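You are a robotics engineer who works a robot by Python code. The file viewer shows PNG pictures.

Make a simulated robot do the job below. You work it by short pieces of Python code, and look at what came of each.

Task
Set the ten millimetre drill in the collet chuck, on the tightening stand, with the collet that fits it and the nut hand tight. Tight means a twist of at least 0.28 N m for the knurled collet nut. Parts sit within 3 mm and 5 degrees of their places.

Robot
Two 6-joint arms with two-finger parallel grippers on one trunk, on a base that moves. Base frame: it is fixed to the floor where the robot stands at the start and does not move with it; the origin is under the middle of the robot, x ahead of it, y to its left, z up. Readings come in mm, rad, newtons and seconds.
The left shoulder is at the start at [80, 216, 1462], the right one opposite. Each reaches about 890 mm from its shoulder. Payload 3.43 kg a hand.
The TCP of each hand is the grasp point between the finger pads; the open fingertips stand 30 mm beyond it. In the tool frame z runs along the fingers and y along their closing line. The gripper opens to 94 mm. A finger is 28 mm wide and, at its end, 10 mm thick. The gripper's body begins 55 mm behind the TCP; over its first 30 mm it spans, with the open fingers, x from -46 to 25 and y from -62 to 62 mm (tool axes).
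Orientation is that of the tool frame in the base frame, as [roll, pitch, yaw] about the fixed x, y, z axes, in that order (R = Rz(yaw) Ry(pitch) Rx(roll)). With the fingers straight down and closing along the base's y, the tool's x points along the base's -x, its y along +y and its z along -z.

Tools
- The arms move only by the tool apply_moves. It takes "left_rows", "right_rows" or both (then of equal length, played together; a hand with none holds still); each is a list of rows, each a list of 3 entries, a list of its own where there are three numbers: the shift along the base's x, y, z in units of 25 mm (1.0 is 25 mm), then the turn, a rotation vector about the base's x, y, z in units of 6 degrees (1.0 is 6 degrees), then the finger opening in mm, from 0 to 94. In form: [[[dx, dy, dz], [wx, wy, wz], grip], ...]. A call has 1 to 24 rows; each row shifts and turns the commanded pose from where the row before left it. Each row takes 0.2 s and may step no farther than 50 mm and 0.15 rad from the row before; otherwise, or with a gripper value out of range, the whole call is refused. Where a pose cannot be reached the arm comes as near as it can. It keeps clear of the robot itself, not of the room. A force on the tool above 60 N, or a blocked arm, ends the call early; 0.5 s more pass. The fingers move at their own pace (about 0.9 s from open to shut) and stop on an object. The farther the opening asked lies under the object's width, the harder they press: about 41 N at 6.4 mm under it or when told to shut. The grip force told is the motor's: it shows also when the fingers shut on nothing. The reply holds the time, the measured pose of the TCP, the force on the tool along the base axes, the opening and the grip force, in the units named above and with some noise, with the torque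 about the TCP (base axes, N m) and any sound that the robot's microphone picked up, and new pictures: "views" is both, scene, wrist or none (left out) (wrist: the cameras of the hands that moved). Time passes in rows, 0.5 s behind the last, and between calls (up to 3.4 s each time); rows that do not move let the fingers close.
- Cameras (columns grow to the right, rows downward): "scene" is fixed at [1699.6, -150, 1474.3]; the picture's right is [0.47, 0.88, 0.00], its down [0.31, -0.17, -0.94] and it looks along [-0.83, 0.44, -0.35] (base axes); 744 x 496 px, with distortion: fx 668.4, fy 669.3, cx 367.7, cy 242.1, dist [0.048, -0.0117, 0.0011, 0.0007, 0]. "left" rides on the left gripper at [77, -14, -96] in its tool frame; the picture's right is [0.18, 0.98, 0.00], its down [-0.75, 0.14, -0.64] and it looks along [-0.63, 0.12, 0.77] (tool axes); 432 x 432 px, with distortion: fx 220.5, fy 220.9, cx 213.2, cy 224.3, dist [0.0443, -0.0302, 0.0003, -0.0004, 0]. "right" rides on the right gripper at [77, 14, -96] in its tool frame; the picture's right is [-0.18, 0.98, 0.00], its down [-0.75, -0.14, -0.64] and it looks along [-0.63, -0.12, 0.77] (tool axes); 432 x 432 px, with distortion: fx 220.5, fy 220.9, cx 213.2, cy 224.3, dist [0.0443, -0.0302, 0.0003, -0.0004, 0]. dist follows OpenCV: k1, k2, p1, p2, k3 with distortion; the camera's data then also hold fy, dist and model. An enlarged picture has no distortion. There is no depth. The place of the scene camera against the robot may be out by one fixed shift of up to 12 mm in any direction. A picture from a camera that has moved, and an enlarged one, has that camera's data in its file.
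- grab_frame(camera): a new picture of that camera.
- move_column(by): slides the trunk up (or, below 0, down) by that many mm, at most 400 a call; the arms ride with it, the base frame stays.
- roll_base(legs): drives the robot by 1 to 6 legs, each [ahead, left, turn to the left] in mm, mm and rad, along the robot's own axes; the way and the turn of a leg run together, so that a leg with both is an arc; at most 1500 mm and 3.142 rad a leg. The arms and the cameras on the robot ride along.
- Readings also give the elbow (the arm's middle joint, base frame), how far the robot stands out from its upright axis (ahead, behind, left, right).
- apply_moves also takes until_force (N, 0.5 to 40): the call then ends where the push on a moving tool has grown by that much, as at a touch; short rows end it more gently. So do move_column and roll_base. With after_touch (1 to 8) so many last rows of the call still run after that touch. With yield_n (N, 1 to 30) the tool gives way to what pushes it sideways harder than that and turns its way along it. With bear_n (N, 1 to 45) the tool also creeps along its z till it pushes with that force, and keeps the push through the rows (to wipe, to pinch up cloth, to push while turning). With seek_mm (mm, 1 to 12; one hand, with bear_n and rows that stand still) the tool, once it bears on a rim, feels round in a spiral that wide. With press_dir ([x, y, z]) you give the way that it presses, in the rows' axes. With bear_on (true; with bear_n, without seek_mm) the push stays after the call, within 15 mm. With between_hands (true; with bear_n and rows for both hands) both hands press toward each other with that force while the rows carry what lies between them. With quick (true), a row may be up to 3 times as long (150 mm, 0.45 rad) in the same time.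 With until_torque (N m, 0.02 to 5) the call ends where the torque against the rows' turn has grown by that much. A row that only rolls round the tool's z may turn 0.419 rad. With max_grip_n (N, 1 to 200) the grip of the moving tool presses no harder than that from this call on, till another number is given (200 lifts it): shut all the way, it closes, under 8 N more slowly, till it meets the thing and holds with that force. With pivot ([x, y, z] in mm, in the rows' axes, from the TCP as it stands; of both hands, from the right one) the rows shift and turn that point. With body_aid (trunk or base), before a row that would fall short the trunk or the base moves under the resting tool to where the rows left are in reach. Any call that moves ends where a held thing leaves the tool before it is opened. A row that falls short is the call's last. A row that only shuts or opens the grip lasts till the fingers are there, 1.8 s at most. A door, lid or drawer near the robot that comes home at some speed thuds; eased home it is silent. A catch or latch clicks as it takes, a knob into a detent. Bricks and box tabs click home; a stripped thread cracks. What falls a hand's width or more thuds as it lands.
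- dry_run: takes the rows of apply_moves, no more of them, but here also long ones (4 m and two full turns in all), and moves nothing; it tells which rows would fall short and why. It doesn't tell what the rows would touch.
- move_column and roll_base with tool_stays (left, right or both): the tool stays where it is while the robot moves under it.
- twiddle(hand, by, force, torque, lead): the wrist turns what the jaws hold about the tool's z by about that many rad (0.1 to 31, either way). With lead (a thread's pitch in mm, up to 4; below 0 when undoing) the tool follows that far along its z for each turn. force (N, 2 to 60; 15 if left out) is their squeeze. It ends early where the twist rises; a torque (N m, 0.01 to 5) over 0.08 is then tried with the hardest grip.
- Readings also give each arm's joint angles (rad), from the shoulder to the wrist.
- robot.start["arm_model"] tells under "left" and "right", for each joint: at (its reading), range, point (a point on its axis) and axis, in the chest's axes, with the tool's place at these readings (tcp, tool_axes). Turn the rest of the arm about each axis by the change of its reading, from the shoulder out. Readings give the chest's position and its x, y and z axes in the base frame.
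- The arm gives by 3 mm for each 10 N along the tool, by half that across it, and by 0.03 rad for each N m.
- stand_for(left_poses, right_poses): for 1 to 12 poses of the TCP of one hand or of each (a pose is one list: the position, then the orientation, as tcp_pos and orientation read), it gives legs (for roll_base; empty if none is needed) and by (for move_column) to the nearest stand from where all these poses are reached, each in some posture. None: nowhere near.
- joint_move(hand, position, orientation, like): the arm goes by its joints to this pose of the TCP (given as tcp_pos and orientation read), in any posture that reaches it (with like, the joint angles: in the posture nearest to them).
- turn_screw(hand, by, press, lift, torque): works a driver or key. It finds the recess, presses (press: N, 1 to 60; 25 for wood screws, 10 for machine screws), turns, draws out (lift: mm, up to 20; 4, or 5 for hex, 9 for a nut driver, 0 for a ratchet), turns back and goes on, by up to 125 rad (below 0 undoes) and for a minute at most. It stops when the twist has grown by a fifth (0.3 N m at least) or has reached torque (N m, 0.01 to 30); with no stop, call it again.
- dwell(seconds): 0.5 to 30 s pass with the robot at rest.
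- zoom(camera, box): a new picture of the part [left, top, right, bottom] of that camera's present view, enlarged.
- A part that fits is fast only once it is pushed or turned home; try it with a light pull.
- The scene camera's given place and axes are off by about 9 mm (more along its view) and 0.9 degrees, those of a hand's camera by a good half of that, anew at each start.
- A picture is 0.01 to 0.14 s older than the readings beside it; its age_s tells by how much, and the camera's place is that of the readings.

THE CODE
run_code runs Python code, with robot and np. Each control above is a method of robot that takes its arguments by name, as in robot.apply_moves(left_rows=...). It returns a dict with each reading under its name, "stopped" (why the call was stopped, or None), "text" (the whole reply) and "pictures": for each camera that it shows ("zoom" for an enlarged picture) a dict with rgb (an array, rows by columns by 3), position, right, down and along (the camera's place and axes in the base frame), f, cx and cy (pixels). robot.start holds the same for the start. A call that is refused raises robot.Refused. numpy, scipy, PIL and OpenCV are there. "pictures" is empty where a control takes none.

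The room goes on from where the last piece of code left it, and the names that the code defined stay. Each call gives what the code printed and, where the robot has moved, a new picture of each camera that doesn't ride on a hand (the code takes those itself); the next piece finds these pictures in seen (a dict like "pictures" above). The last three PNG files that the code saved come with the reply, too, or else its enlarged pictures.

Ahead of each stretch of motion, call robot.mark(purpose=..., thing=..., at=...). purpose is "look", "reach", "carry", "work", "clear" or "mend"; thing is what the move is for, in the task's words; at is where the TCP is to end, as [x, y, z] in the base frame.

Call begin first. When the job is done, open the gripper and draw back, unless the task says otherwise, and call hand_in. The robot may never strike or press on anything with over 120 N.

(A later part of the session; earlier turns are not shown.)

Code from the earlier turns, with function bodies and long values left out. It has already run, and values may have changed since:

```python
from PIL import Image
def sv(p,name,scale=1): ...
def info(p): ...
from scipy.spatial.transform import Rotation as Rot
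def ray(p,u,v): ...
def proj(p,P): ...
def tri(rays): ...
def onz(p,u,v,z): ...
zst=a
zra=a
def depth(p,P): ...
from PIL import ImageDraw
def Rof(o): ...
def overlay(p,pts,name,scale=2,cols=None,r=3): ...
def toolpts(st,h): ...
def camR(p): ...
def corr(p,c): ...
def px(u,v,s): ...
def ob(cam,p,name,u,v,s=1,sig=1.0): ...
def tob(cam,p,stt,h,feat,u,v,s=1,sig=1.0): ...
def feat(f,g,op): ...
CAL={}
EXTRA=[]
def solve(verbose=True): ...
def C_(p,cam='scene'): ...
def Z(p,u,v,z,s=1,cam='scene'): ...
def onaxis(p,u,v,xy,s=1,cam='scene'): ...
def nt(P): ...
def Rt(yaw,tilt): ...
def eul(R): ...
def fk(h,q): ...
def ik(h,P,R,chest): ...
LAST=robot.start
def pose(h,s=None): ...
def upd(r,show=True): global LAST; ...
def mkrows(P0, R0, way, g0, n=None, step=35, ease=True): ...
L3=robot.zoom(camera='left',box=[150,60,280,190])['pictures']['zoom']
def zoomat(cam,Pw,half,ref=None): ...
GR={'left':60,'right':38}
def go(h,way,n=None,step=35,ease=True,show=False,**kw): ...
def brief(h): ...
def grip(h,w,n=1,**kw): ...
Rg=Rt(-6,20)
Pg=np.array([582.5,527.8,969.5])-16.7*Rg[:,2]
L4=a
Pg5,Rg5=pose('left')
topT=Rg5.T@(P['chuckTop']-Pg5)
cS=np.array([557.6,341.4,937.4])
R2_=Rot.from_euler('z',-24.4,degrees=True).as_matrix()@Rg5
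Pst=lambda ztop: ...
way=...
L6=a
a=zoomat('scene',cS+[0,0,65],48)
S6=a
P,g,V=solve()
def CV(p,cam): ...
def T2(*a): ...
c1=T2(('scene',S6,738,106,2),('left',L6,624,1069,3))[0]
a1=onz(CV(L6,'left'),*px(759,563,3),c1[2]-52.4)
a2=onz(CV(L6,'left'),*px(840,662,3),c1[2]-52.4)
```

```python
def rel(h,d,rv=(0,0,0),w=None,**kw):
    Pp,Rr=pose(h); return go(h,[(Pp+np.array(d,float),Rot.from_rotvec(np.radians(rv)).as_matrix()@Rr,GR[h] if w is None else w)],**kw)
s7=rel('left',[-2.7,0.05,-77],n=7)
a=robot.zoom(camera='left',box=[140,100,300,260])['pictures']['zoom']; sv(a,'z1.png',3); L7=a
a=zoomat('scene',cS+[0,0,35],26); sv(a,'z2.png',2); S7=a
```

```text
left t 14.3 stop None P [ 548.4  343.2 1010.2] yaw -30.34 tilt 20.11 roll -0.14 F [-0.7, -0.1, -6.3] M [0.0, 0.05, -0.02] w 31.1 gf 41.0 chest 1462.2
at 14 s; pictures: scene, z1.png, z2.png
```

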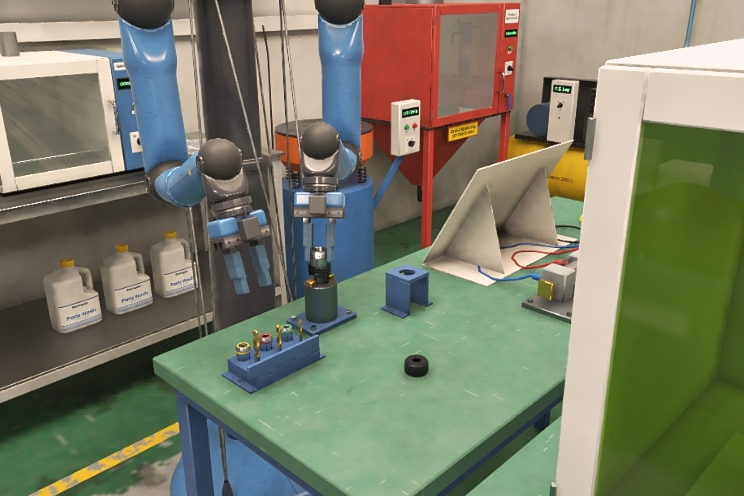

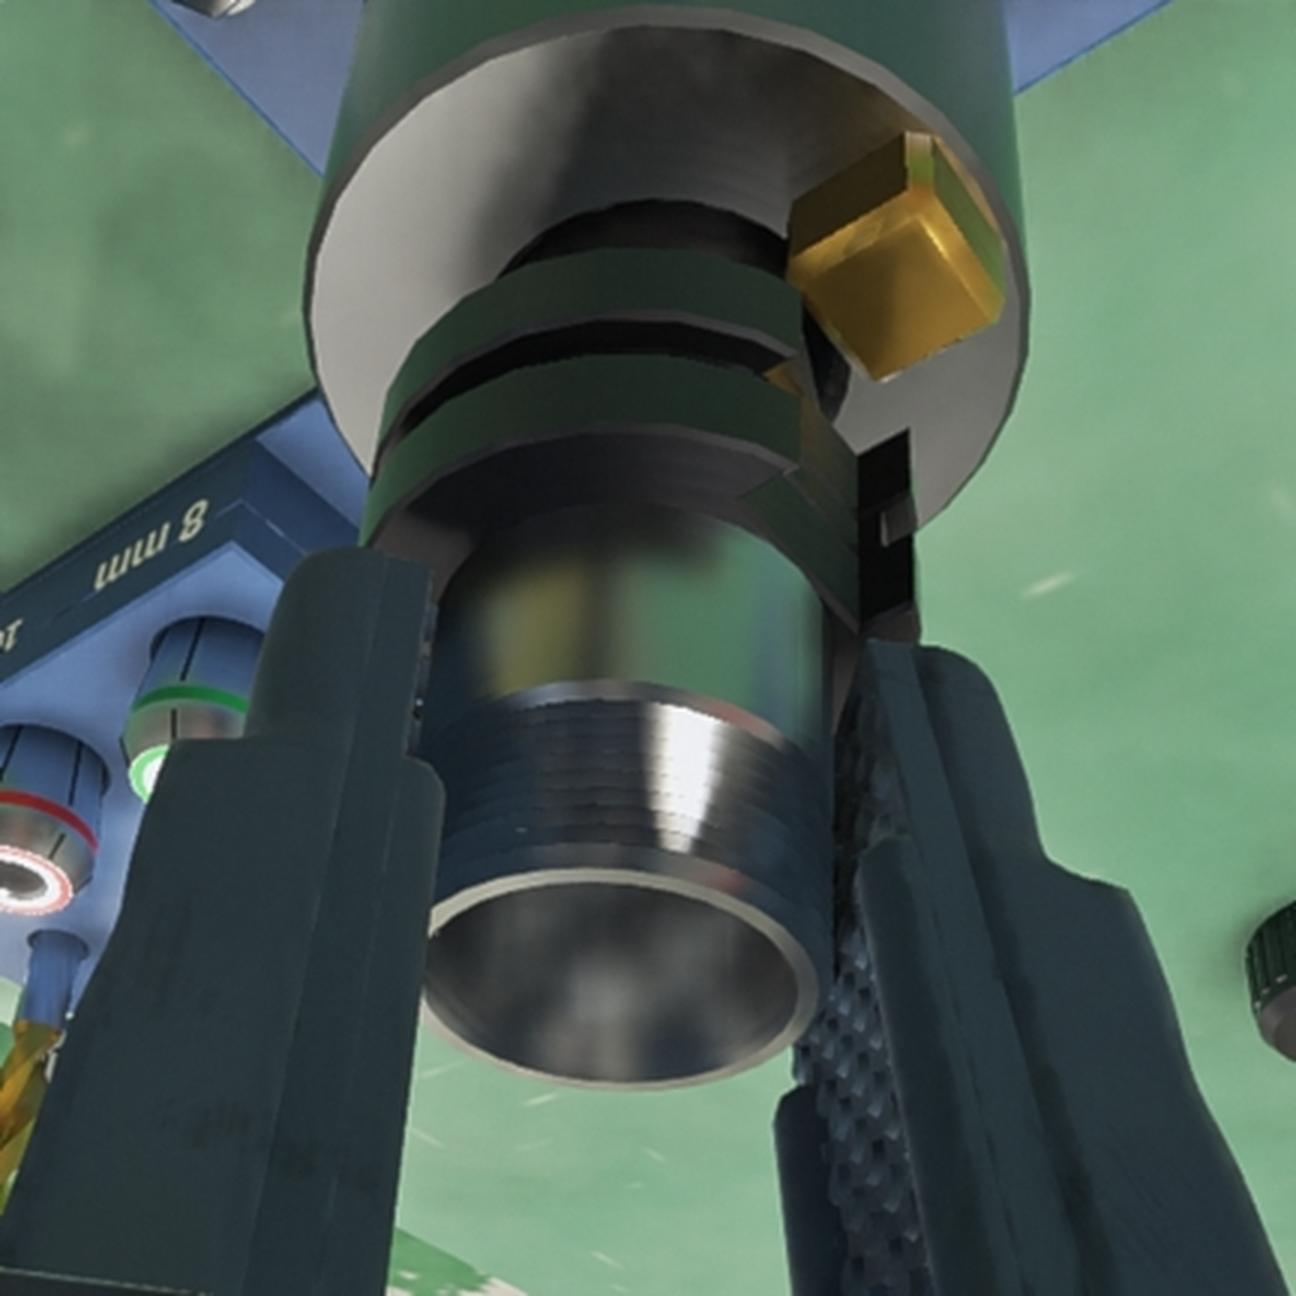

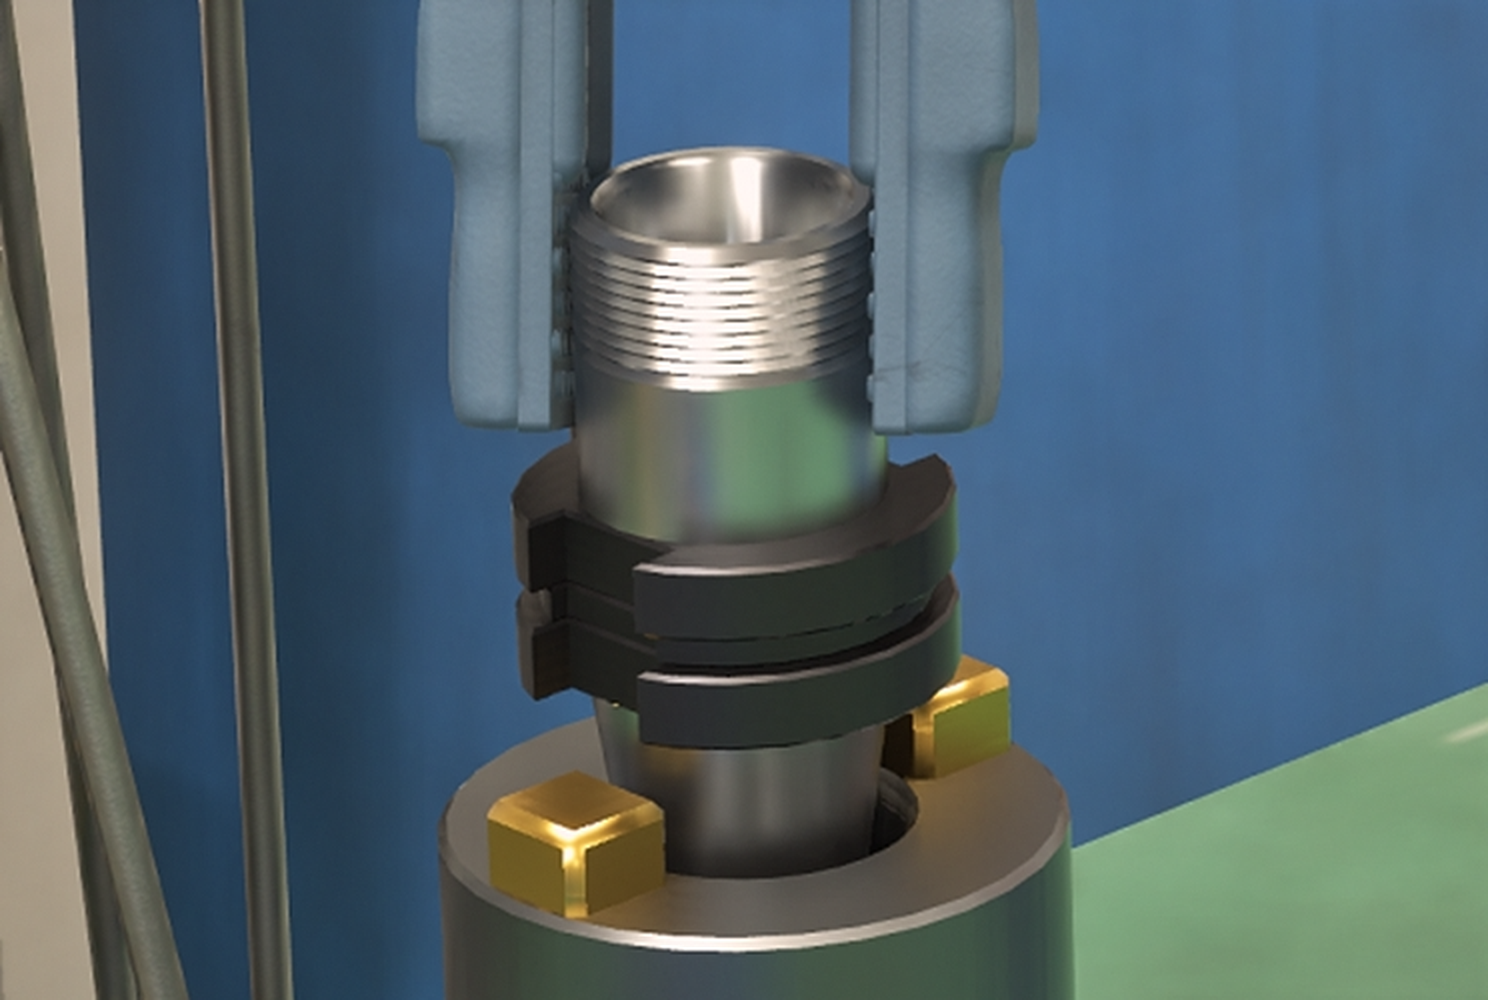

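```python
from scipy.ndimage import map_coordinates, gaussian_filter
def circ(c,r,n=72,a0=0,a1=360):
    a=np.radians(np.linspace(a0,a1,n,endpoint=False)); return np.array(c,float)+r*np.c_[np.cos(a),np.sin(a),0*a]
def draw(p,q,curves,name,scale=2):
    im=Image.fromarray(np.asarray(p['rgb']).astype(np.uint8)); im=im.resize((int(im.width*scale),int(im.height*scale)),Image.LANCZOS)
    d=ImageDraw.Draw(im)
    for W,col in curves:
        for u,v in (proj(q,W)+.5)*scale-.5: d.ellipse([u-1.5,v-1.5,u+1.5,v+1.5],fill=col)
    im.save(name)
L7b=robot.zoom(camera='left',box=[140,100,300,260])['pictures']['zoom']; S7b=zoomat('scene',cS+[0,0,35],26)
print(L7['position'],L7b['position'],L6['position'])
cS=P['standTop'].copy()
c=T2(('scene',S7,727,196,2),('left',L7,613,988,3));print(c); c=c[0]
cur=[(circ(c,13.5),'red'),(circ(cS,17),'cyan'),(circ(cS,32),'cyan'),(circ(c-[0,0,52.4],23),'red'),(np.array([P['key1'],P['key2']]),'blue')]
draw(L7b,C_(L7b,'left'),cur,'z1.png',3); draw(S7b,C_(S7b),cur,'z2.png',2)
```

```text
[ 451.9  384.9 1074.3] [ 451.9  384.9 1074.3] [ 456.   385.3 1150.2]
(array([ 556.54,  341.77, 1005.83]), [0.27, 0.27])
at 14 s; pictures: z1.png, z2.png
```

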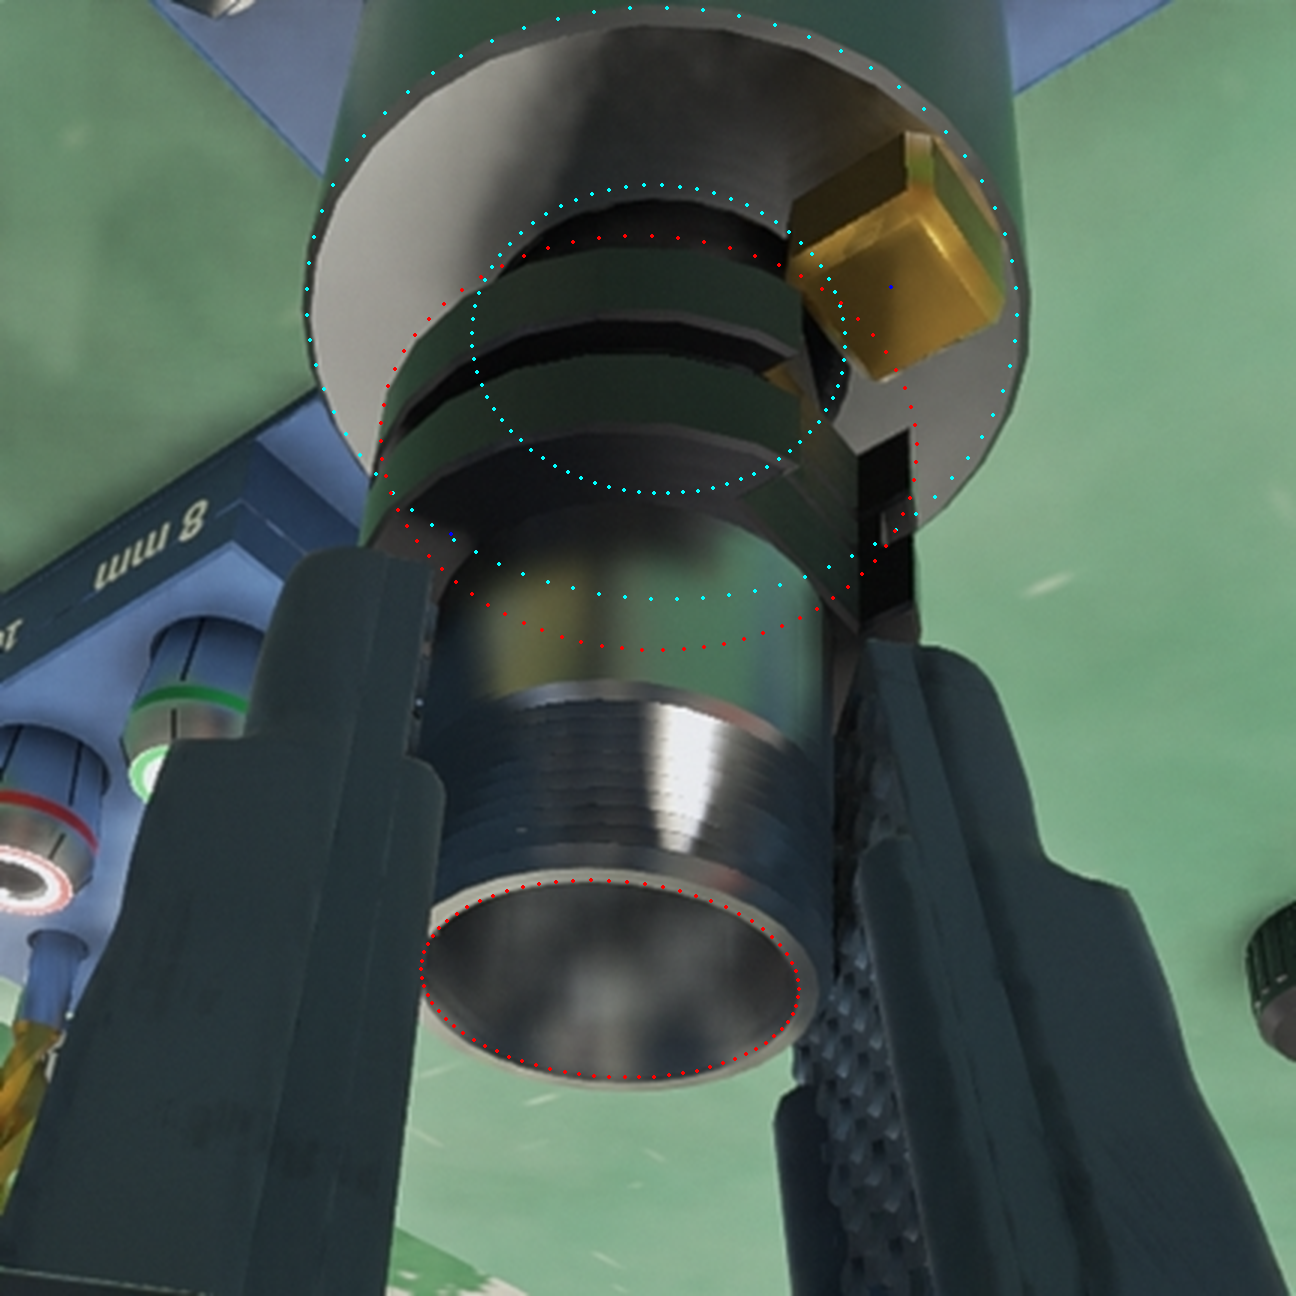

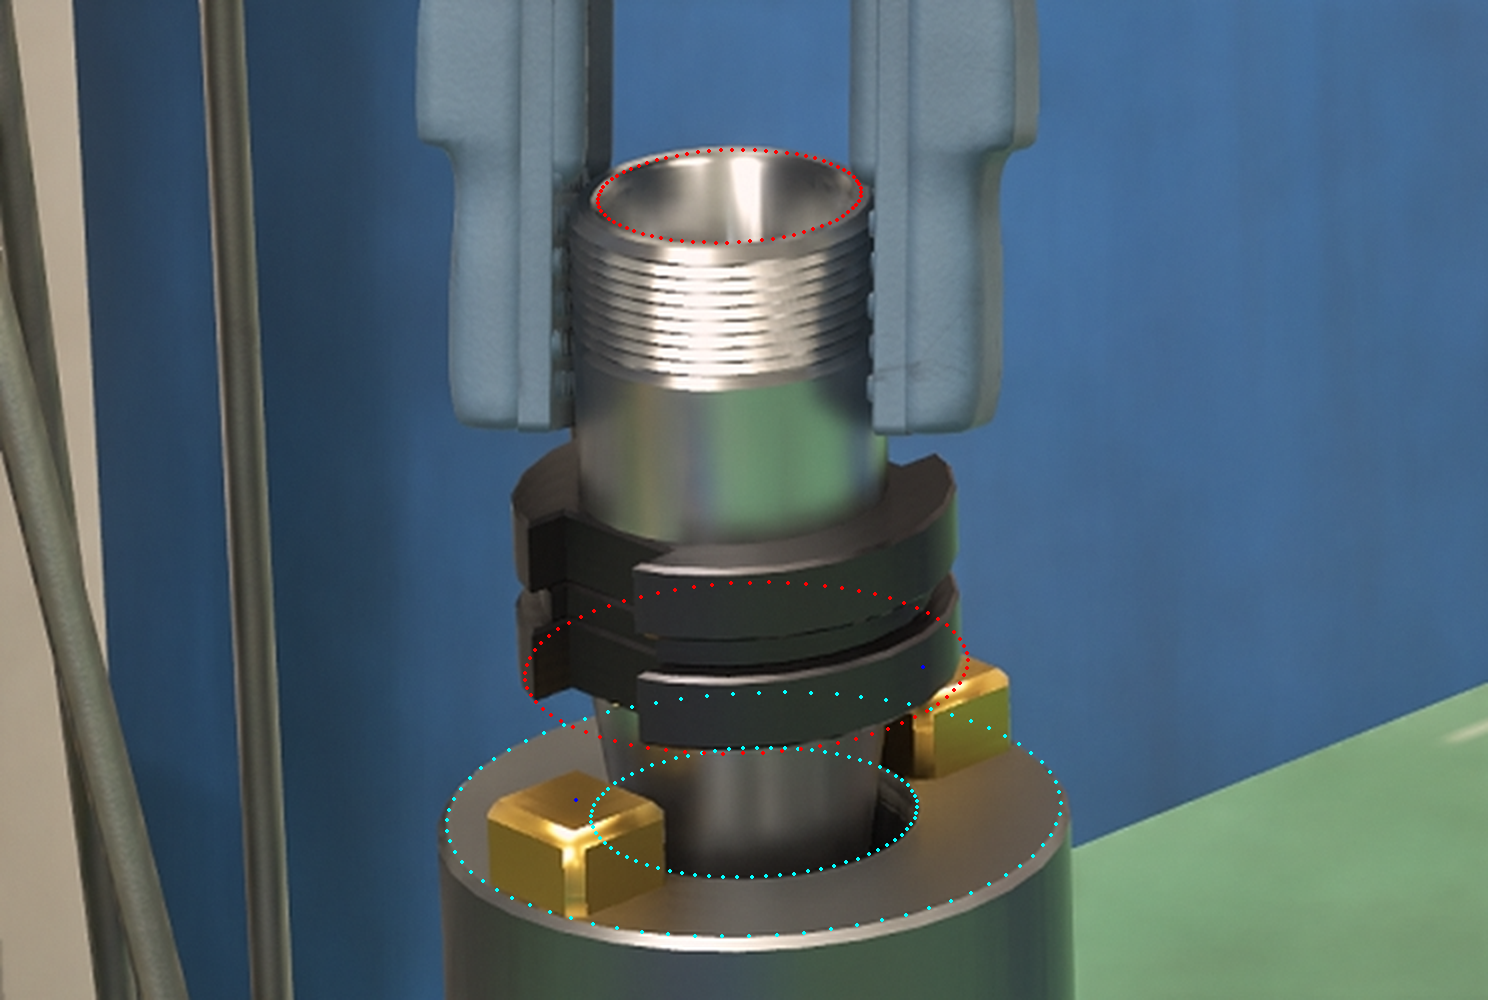

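```python
def rowsof(ds,w): return [[(np.array(d,float)/25).tolist(),[0,0,0],w] for d in ds]
def do(h,rows,**kw):
    GR[h]=rows[-1][2]; r=upd(robot.apply_moves(**{h+'_rows':rows},**kw),False); brief(h); return r
s8=do('left',rowsof([[.8,.2,-2.5],[.7,.2,-3],[0,0,-3],[0,0,-2.5],[0,0,-2]]+[[0,0,-1.2]]*6,20),until_force=8)
a=robot.zoom(camera='left',box=[140,100,300,260])['pictures']['zoom']; sv(a,'z1.png',3); L8=a
a=zoomat('scene',cS+[0,0,35],26); sv(a,'z2.png',2); S8=a
```

```text
left t 17.3 stop stopped in row 11 (left hand): the force on the tool changed by as much as was asked; the commanded pose now lies on the row's line, as far along as the tool got P [550.8 343.7 992.8] yaw -30.38 tilt 20.11 roll -0.25 F [0.6, -1.3, -4.2] M [-0.01, -0.02, -0.01] w 31.1 gf 40.7 chest 1461.9
   stopped in row 11 (left hand): the force on the tool changed by as much as was asked; the commanded pose now lies on the row's line, as far along as the tool got
at 17 s; pictures: scene, z1.png, z2.png
```

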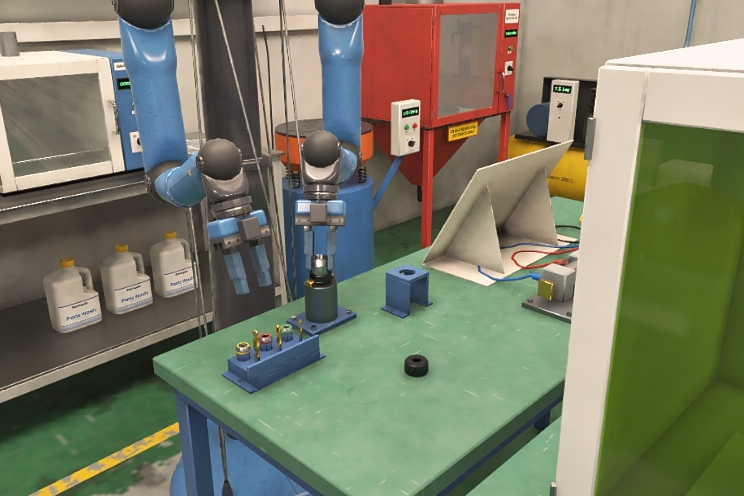

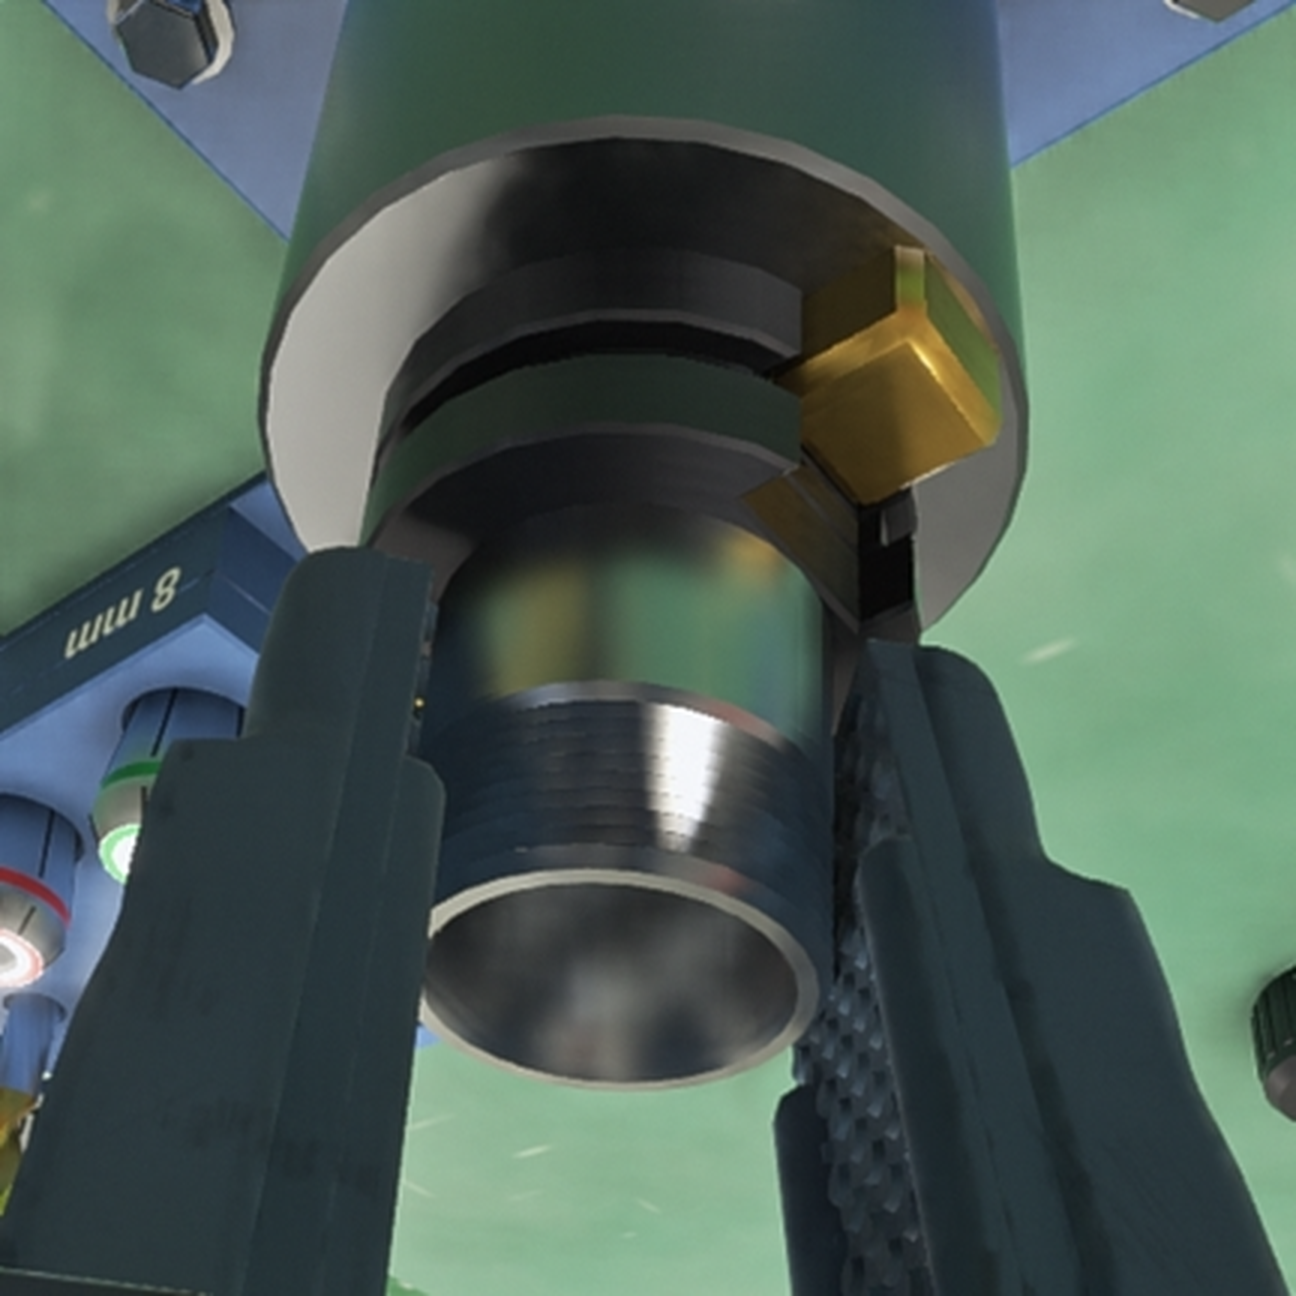

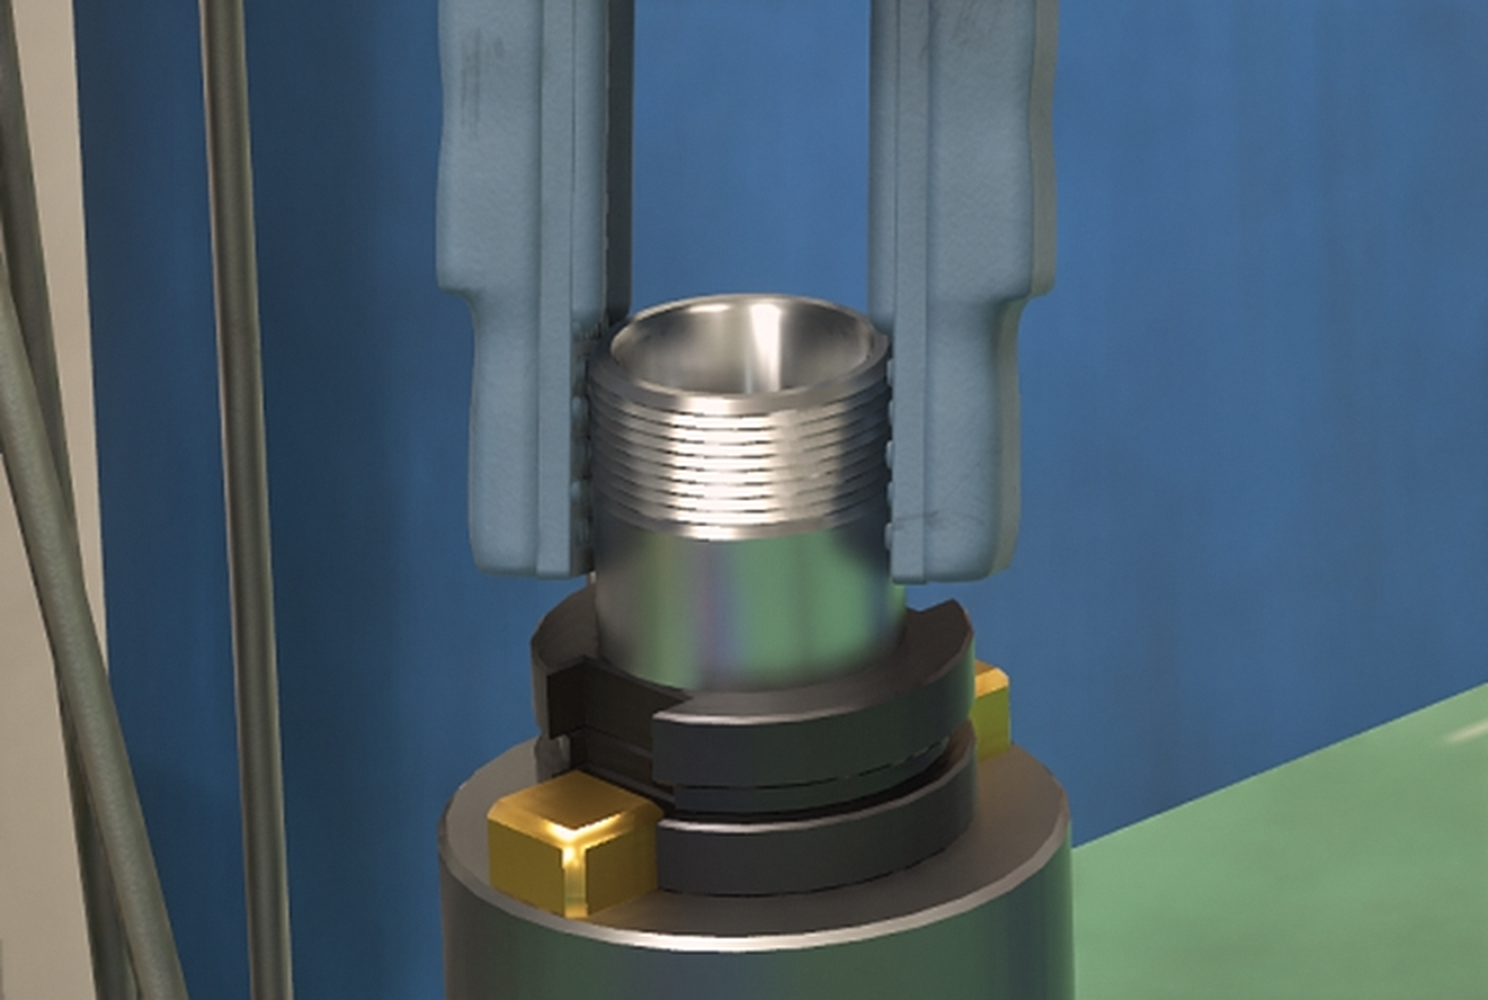

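```python
o,d=ray(CV(L3,'left'),*px(636,903,3))
for r in (5.5,6,6.5):
    t=((P['chuckTop'][:2]-o[:2])@d[:2]/np.linalg.norm(d[:2])+r)/np.linalg.norm(d[:2]); print('bore floor depth',r,P['chuckTop'][2]-(o+t*d)[2])
for n,u,v in(('cone end',279,660),('band top',281,682),('band bottom',283,708)):
    o,d=ray(C_(zra),*px(u,v,2)); t=((P['yellow'][:2]-o[:2])@d[:2]/np.linalg.norm(d[:2])-12.8)/np.linalg.norm(d[:2]); print(n,P['yellow'][2]-(o+t*d)[2])
print('widest',P['yellow'][2]-onaxis(zra,273,603,P['yellow'],2)[2], 272/2/zra['f']*depth(C_(zra),P['yellow']))
Pl,Rl=pose('left')
Rc=Rt(17.6,12); Pc=P['red']+[0,0,-13.5]-30*Rc[:,2]
Pn_h=np.array([810,409,1030.]); Rn=Rt(-20,0)
lr=mkrows(Pl,Rl,[(Pl+[0,0,48],Rl,52),(Pl+[50,12,56],Rt(-28,15),56),(Pn_h,Rn,60)],48,n=12)
rr=mkrows(*pose('right'),[(Pc-22*Rc[:,2],Rc,38)],38,n=12)
print(robot.dry_run(left_rows=lr,right_rows=rr)['text'])
print(ik('right',np.array([552,340,1050.]),Rt(22,12),np.array([137,343,1462.])))
```

```text
bore floor depth 5.5 19.293508489844612
bore floor depth 6 19.86570441652566
bore floor depth 6.5 20.43790034320682
cone end 4.9237876006545775
band top 7.292998117669185
band bottom 10.092976568583026
widest 5.720239644851972 26.056685064119204
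every row is in reach
(array([-0.59,  0.09,  0.  ,  2.07, -0.05, -1.95,  0.18]), 0.0)
at 17 s; pictures: scene
```

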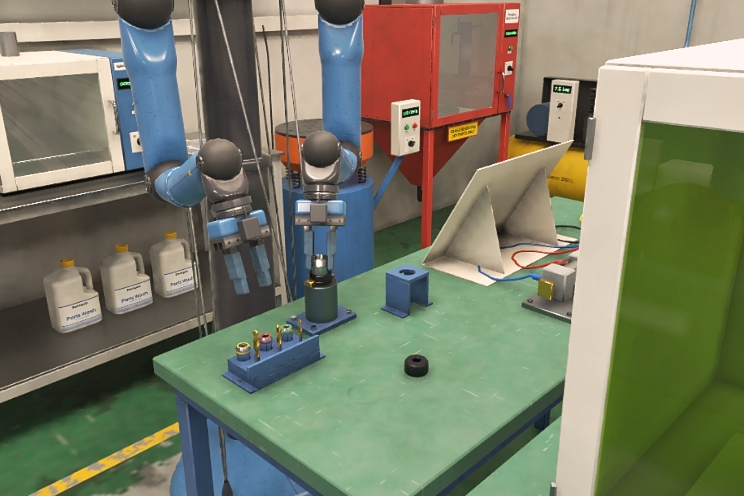

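```python
robot.mark(purpose='clear',thing='collet chuck',at=Pn_h.tolist())
grip('left',50)
robot.mark(purpose='reach',thing='10 mm collet',at=Pc.round(1).tolist())
lr=mkrows(Pl,Rl,[(Pl+[0,0,48],Rl,52),(Pl+[50,12,56],Rt(-28,15),56),(Pn_h,Rn,60)],50,n=12)
rr=mkrows(*pose('right'),[(Pc-35*Rc[:,2],Rc,38),(Pc,Rc,38)],38,n=12)
s9=upd(robot.apply_moves(left_rows=lr,right_rows=rr),False); GR['left']=60; brief('left');brief('right'); print(Pc)
a=robot.zoom(camera='right',box=[140,110,290,260])['pictures']['zoom']; R9=a
draw(a,C_(a,'right'),[(circ(P['red'],10),'blue')],'z1.png',2.5)
a=zoomat('scene',P['red'],24); sv(a,'z2.png',1.5); S9=a
a=zoomat('scene',cS+[0,0,35],26); S9s=a; draw(a,C_(a),[(circ(cS+[0,0,52.4],13.5),'red')],'z3.png',1.5)
```

```text
left t 18.1 stop None P [551.1 343.7 992.6] yaw -30.38 tilt 20.11 roll -0.25 F [-0.4, -0.2, -1.0] M [-0.01, -0.03, 0.0] w 50.4 gf 0.2 chest 1462.2
   left_mean force: [0.22, -0.47, -1.19]
   right_mean force: [0.51, -0.02, 0.1]
left t 21.0 stop None P [ 811.8  409.8 1030.7] yaw -19.86 tilt -0.29 roll 0.15 F [0.1, 1.1, 0.5] M [0.01, -0.02, -0.01] w 59.4 gf 0.1 chest 1462.1
right t 21.0 stop None P [648.3 186.1 918.3] yaw 17.79 tilt 12.32 roll -0.03 F [0.1, -0.2, -0.1] M [-0.02, 0.01, 0.04] w 38.0 gf 0.0 chest 1462.1
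[649.16 186.49 917.24]
at 21 s; pictures: scene, z1.png, z2.png, z3.png
```

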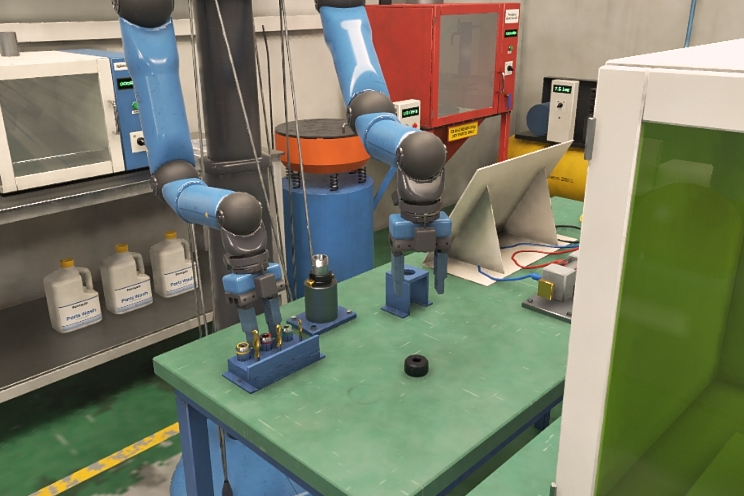

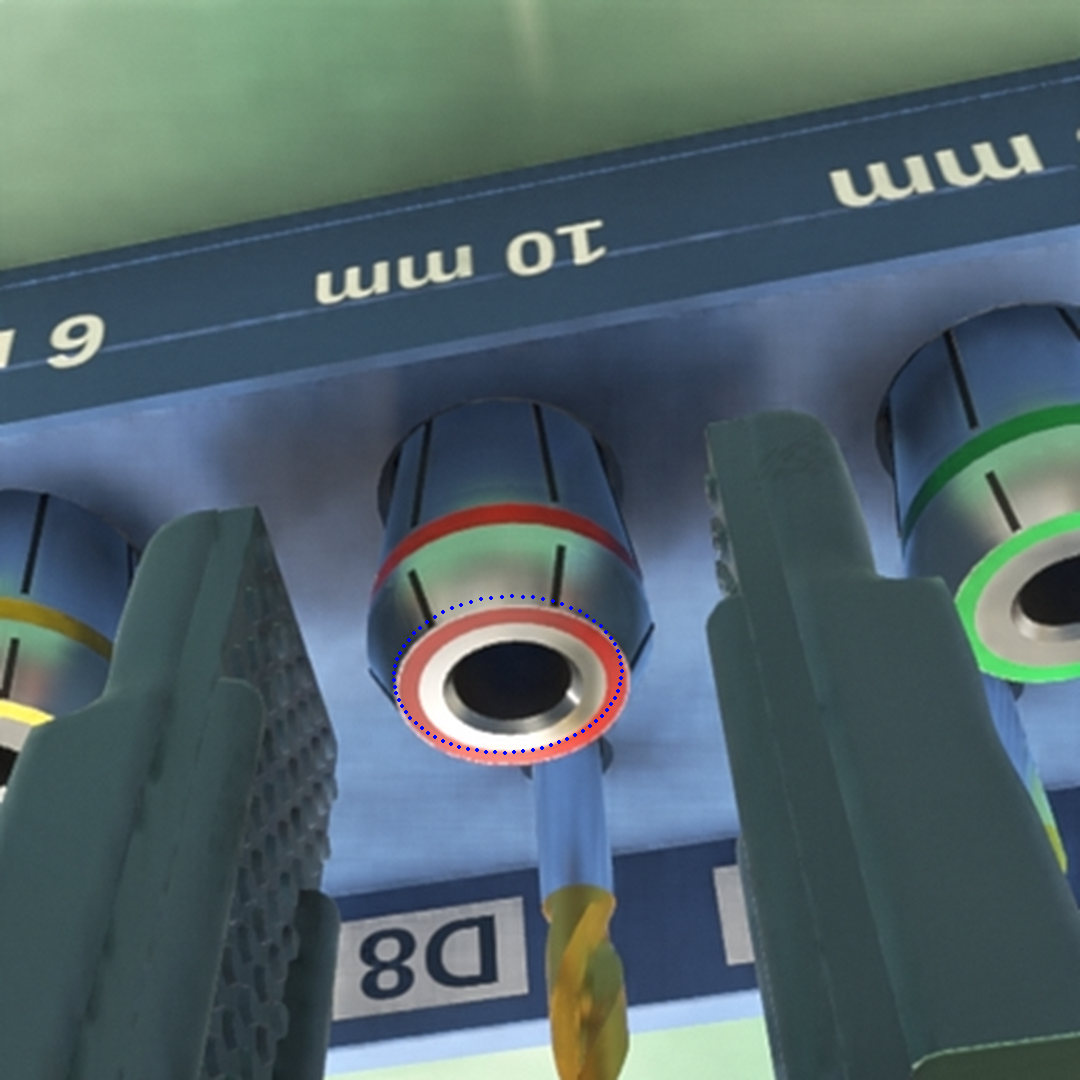

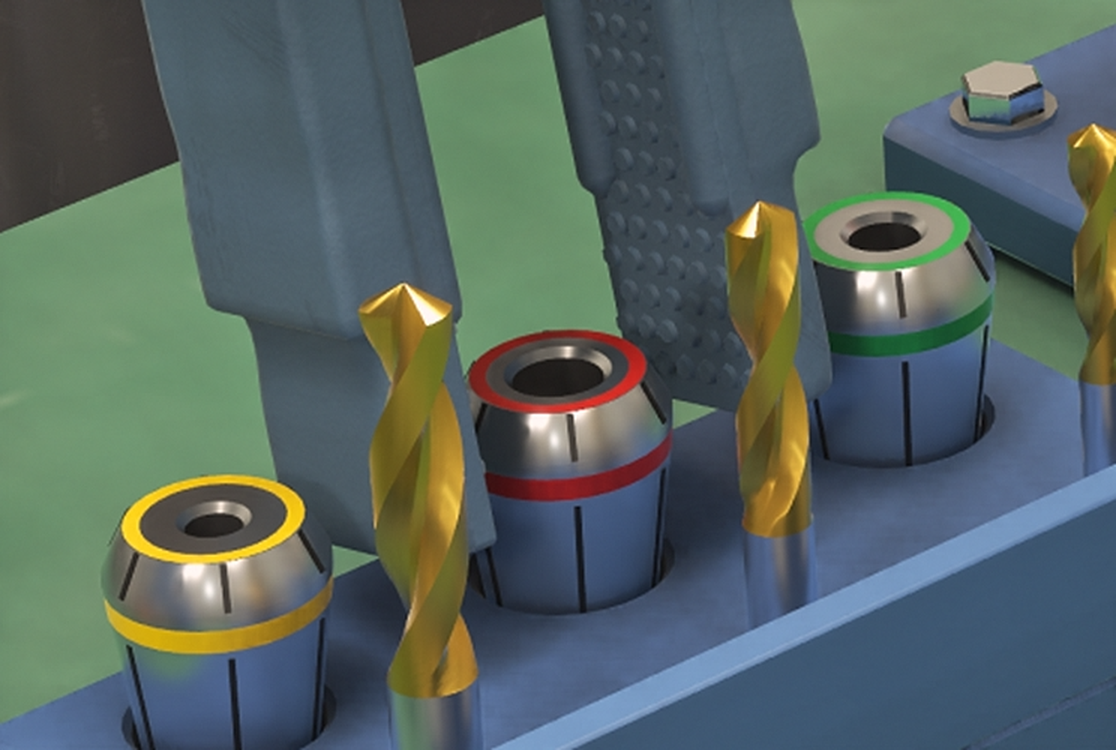

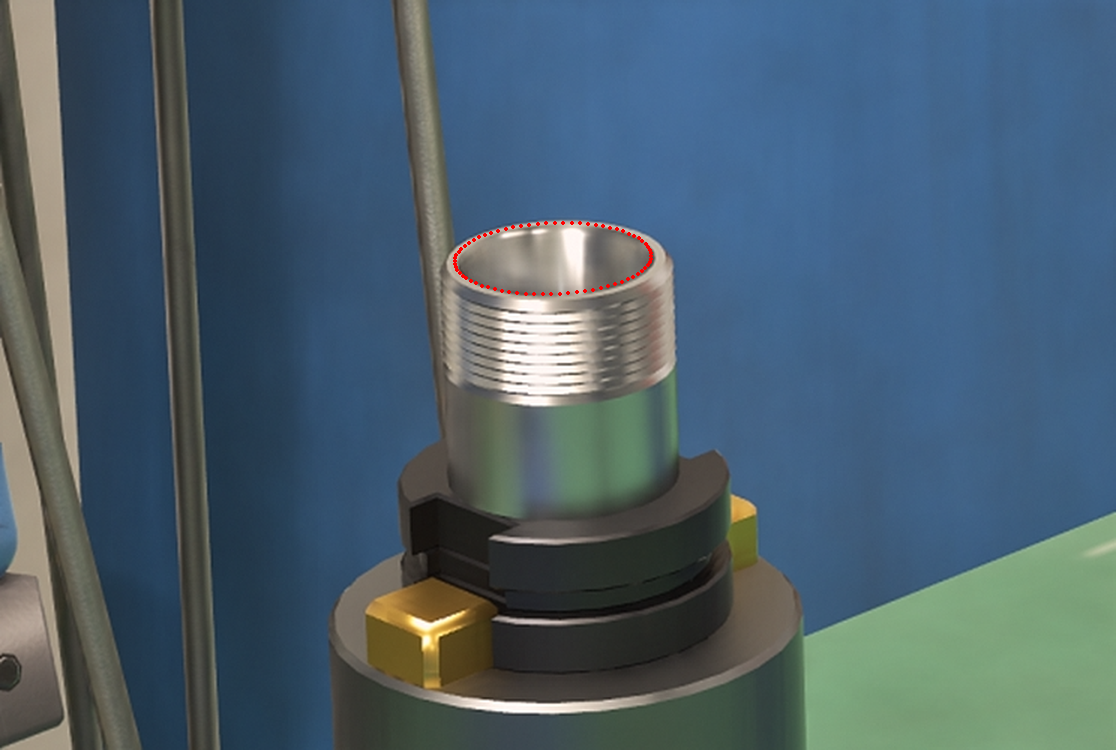

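```python
s10=grip('right',20)
Pr=(pose('right',s9)[0]+pose('right',s10)[0])/2; Rr=pose('right')[1]
colT=Rr.T@(P['red']-Pr); colT[1]=0; print(colT)
CT=cS+[0,0,52.3]
Rr2=Rot.from_euler('z',12,degrees=True).as_matrix()@Rr
Pe=CT+[0,0,41]-Rr2@colT
if 22<LAST['right_grip_width']<28:
    robot.mark(purpose='carry',thing='10 mm collet',at=(Pe-[0,0,27]).round(1).tolist())
    P0=pose('right')[0]
    s11=go('right',[(P0+[0,0,48],Rr,20),(P0+[-20,30,105],Rot.from_euler('z',3,degrees=True).as_matrix()@Rr,20),(Pe+[25,-40,4],Rot.from_euler('z',10,degrees=True).as_matrix()@Rr,20),(Pe,Rr2,20)],n=16)
```

```text
right t 22.4 stop None P [648.1 186.2 917.9] yaw 17.82 tilt 12.32 roll 0.09 F [0.2, 0.0, 0.7] M [0.02, 0.01, 0.0] w 24.7 gf 23.5 chest 1462.2
   left_mean force: [-0.29, 0.12, 0.05]
   right_mean force: [0.15, -0.07, 0.32]
[-3.53  0.   17.86]
right t 26.1 stop None P [ 551.2  338.5 1048.2] yaw 29.52 tilt 12.09 roll -0.09 F [-0.3, -0.2, -0.6] M [0.0, -0.02, -0.03] w 24.7 gf 24.2 chest 1462.1
at 26 s; pictures: scene
```

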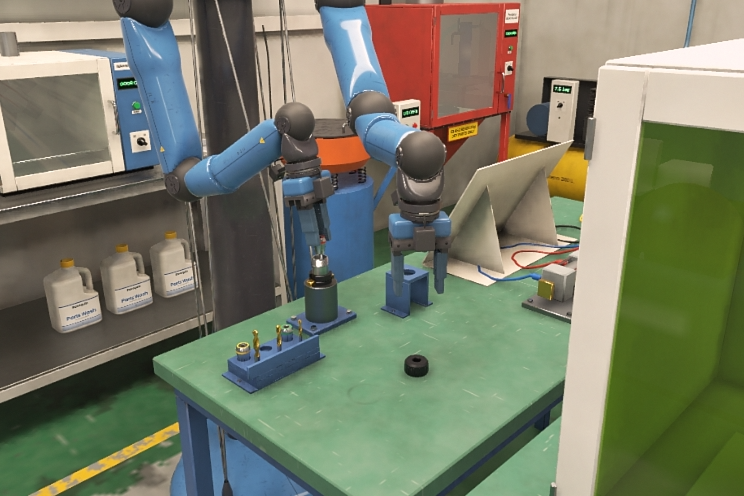

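```python
a=robot.zoom(camera='right',box=[130,90,290,250])['pictures']['zoom']; R11=a
Pp,Rr=pose('right'); ct=Pp+Rr@colT; print(ct,CT)
cur=[(circ(ct,10),'blue'),(circ(CT,13.5),'red'),(circ(ct-[0,0,34],9),'blue')]
draw(a,C_(a,'right'),cur,'z1.png',3)
a=zoomat('scene',CT+[0,0,18],22); S11=a; draw(a,C_(a),cur,'z2.png',2)
```

```text
[ 557.47  342.02 1031.47] [557.5  341.63 989.69]
at 26 s; pictures: z1.png, z2.png
```

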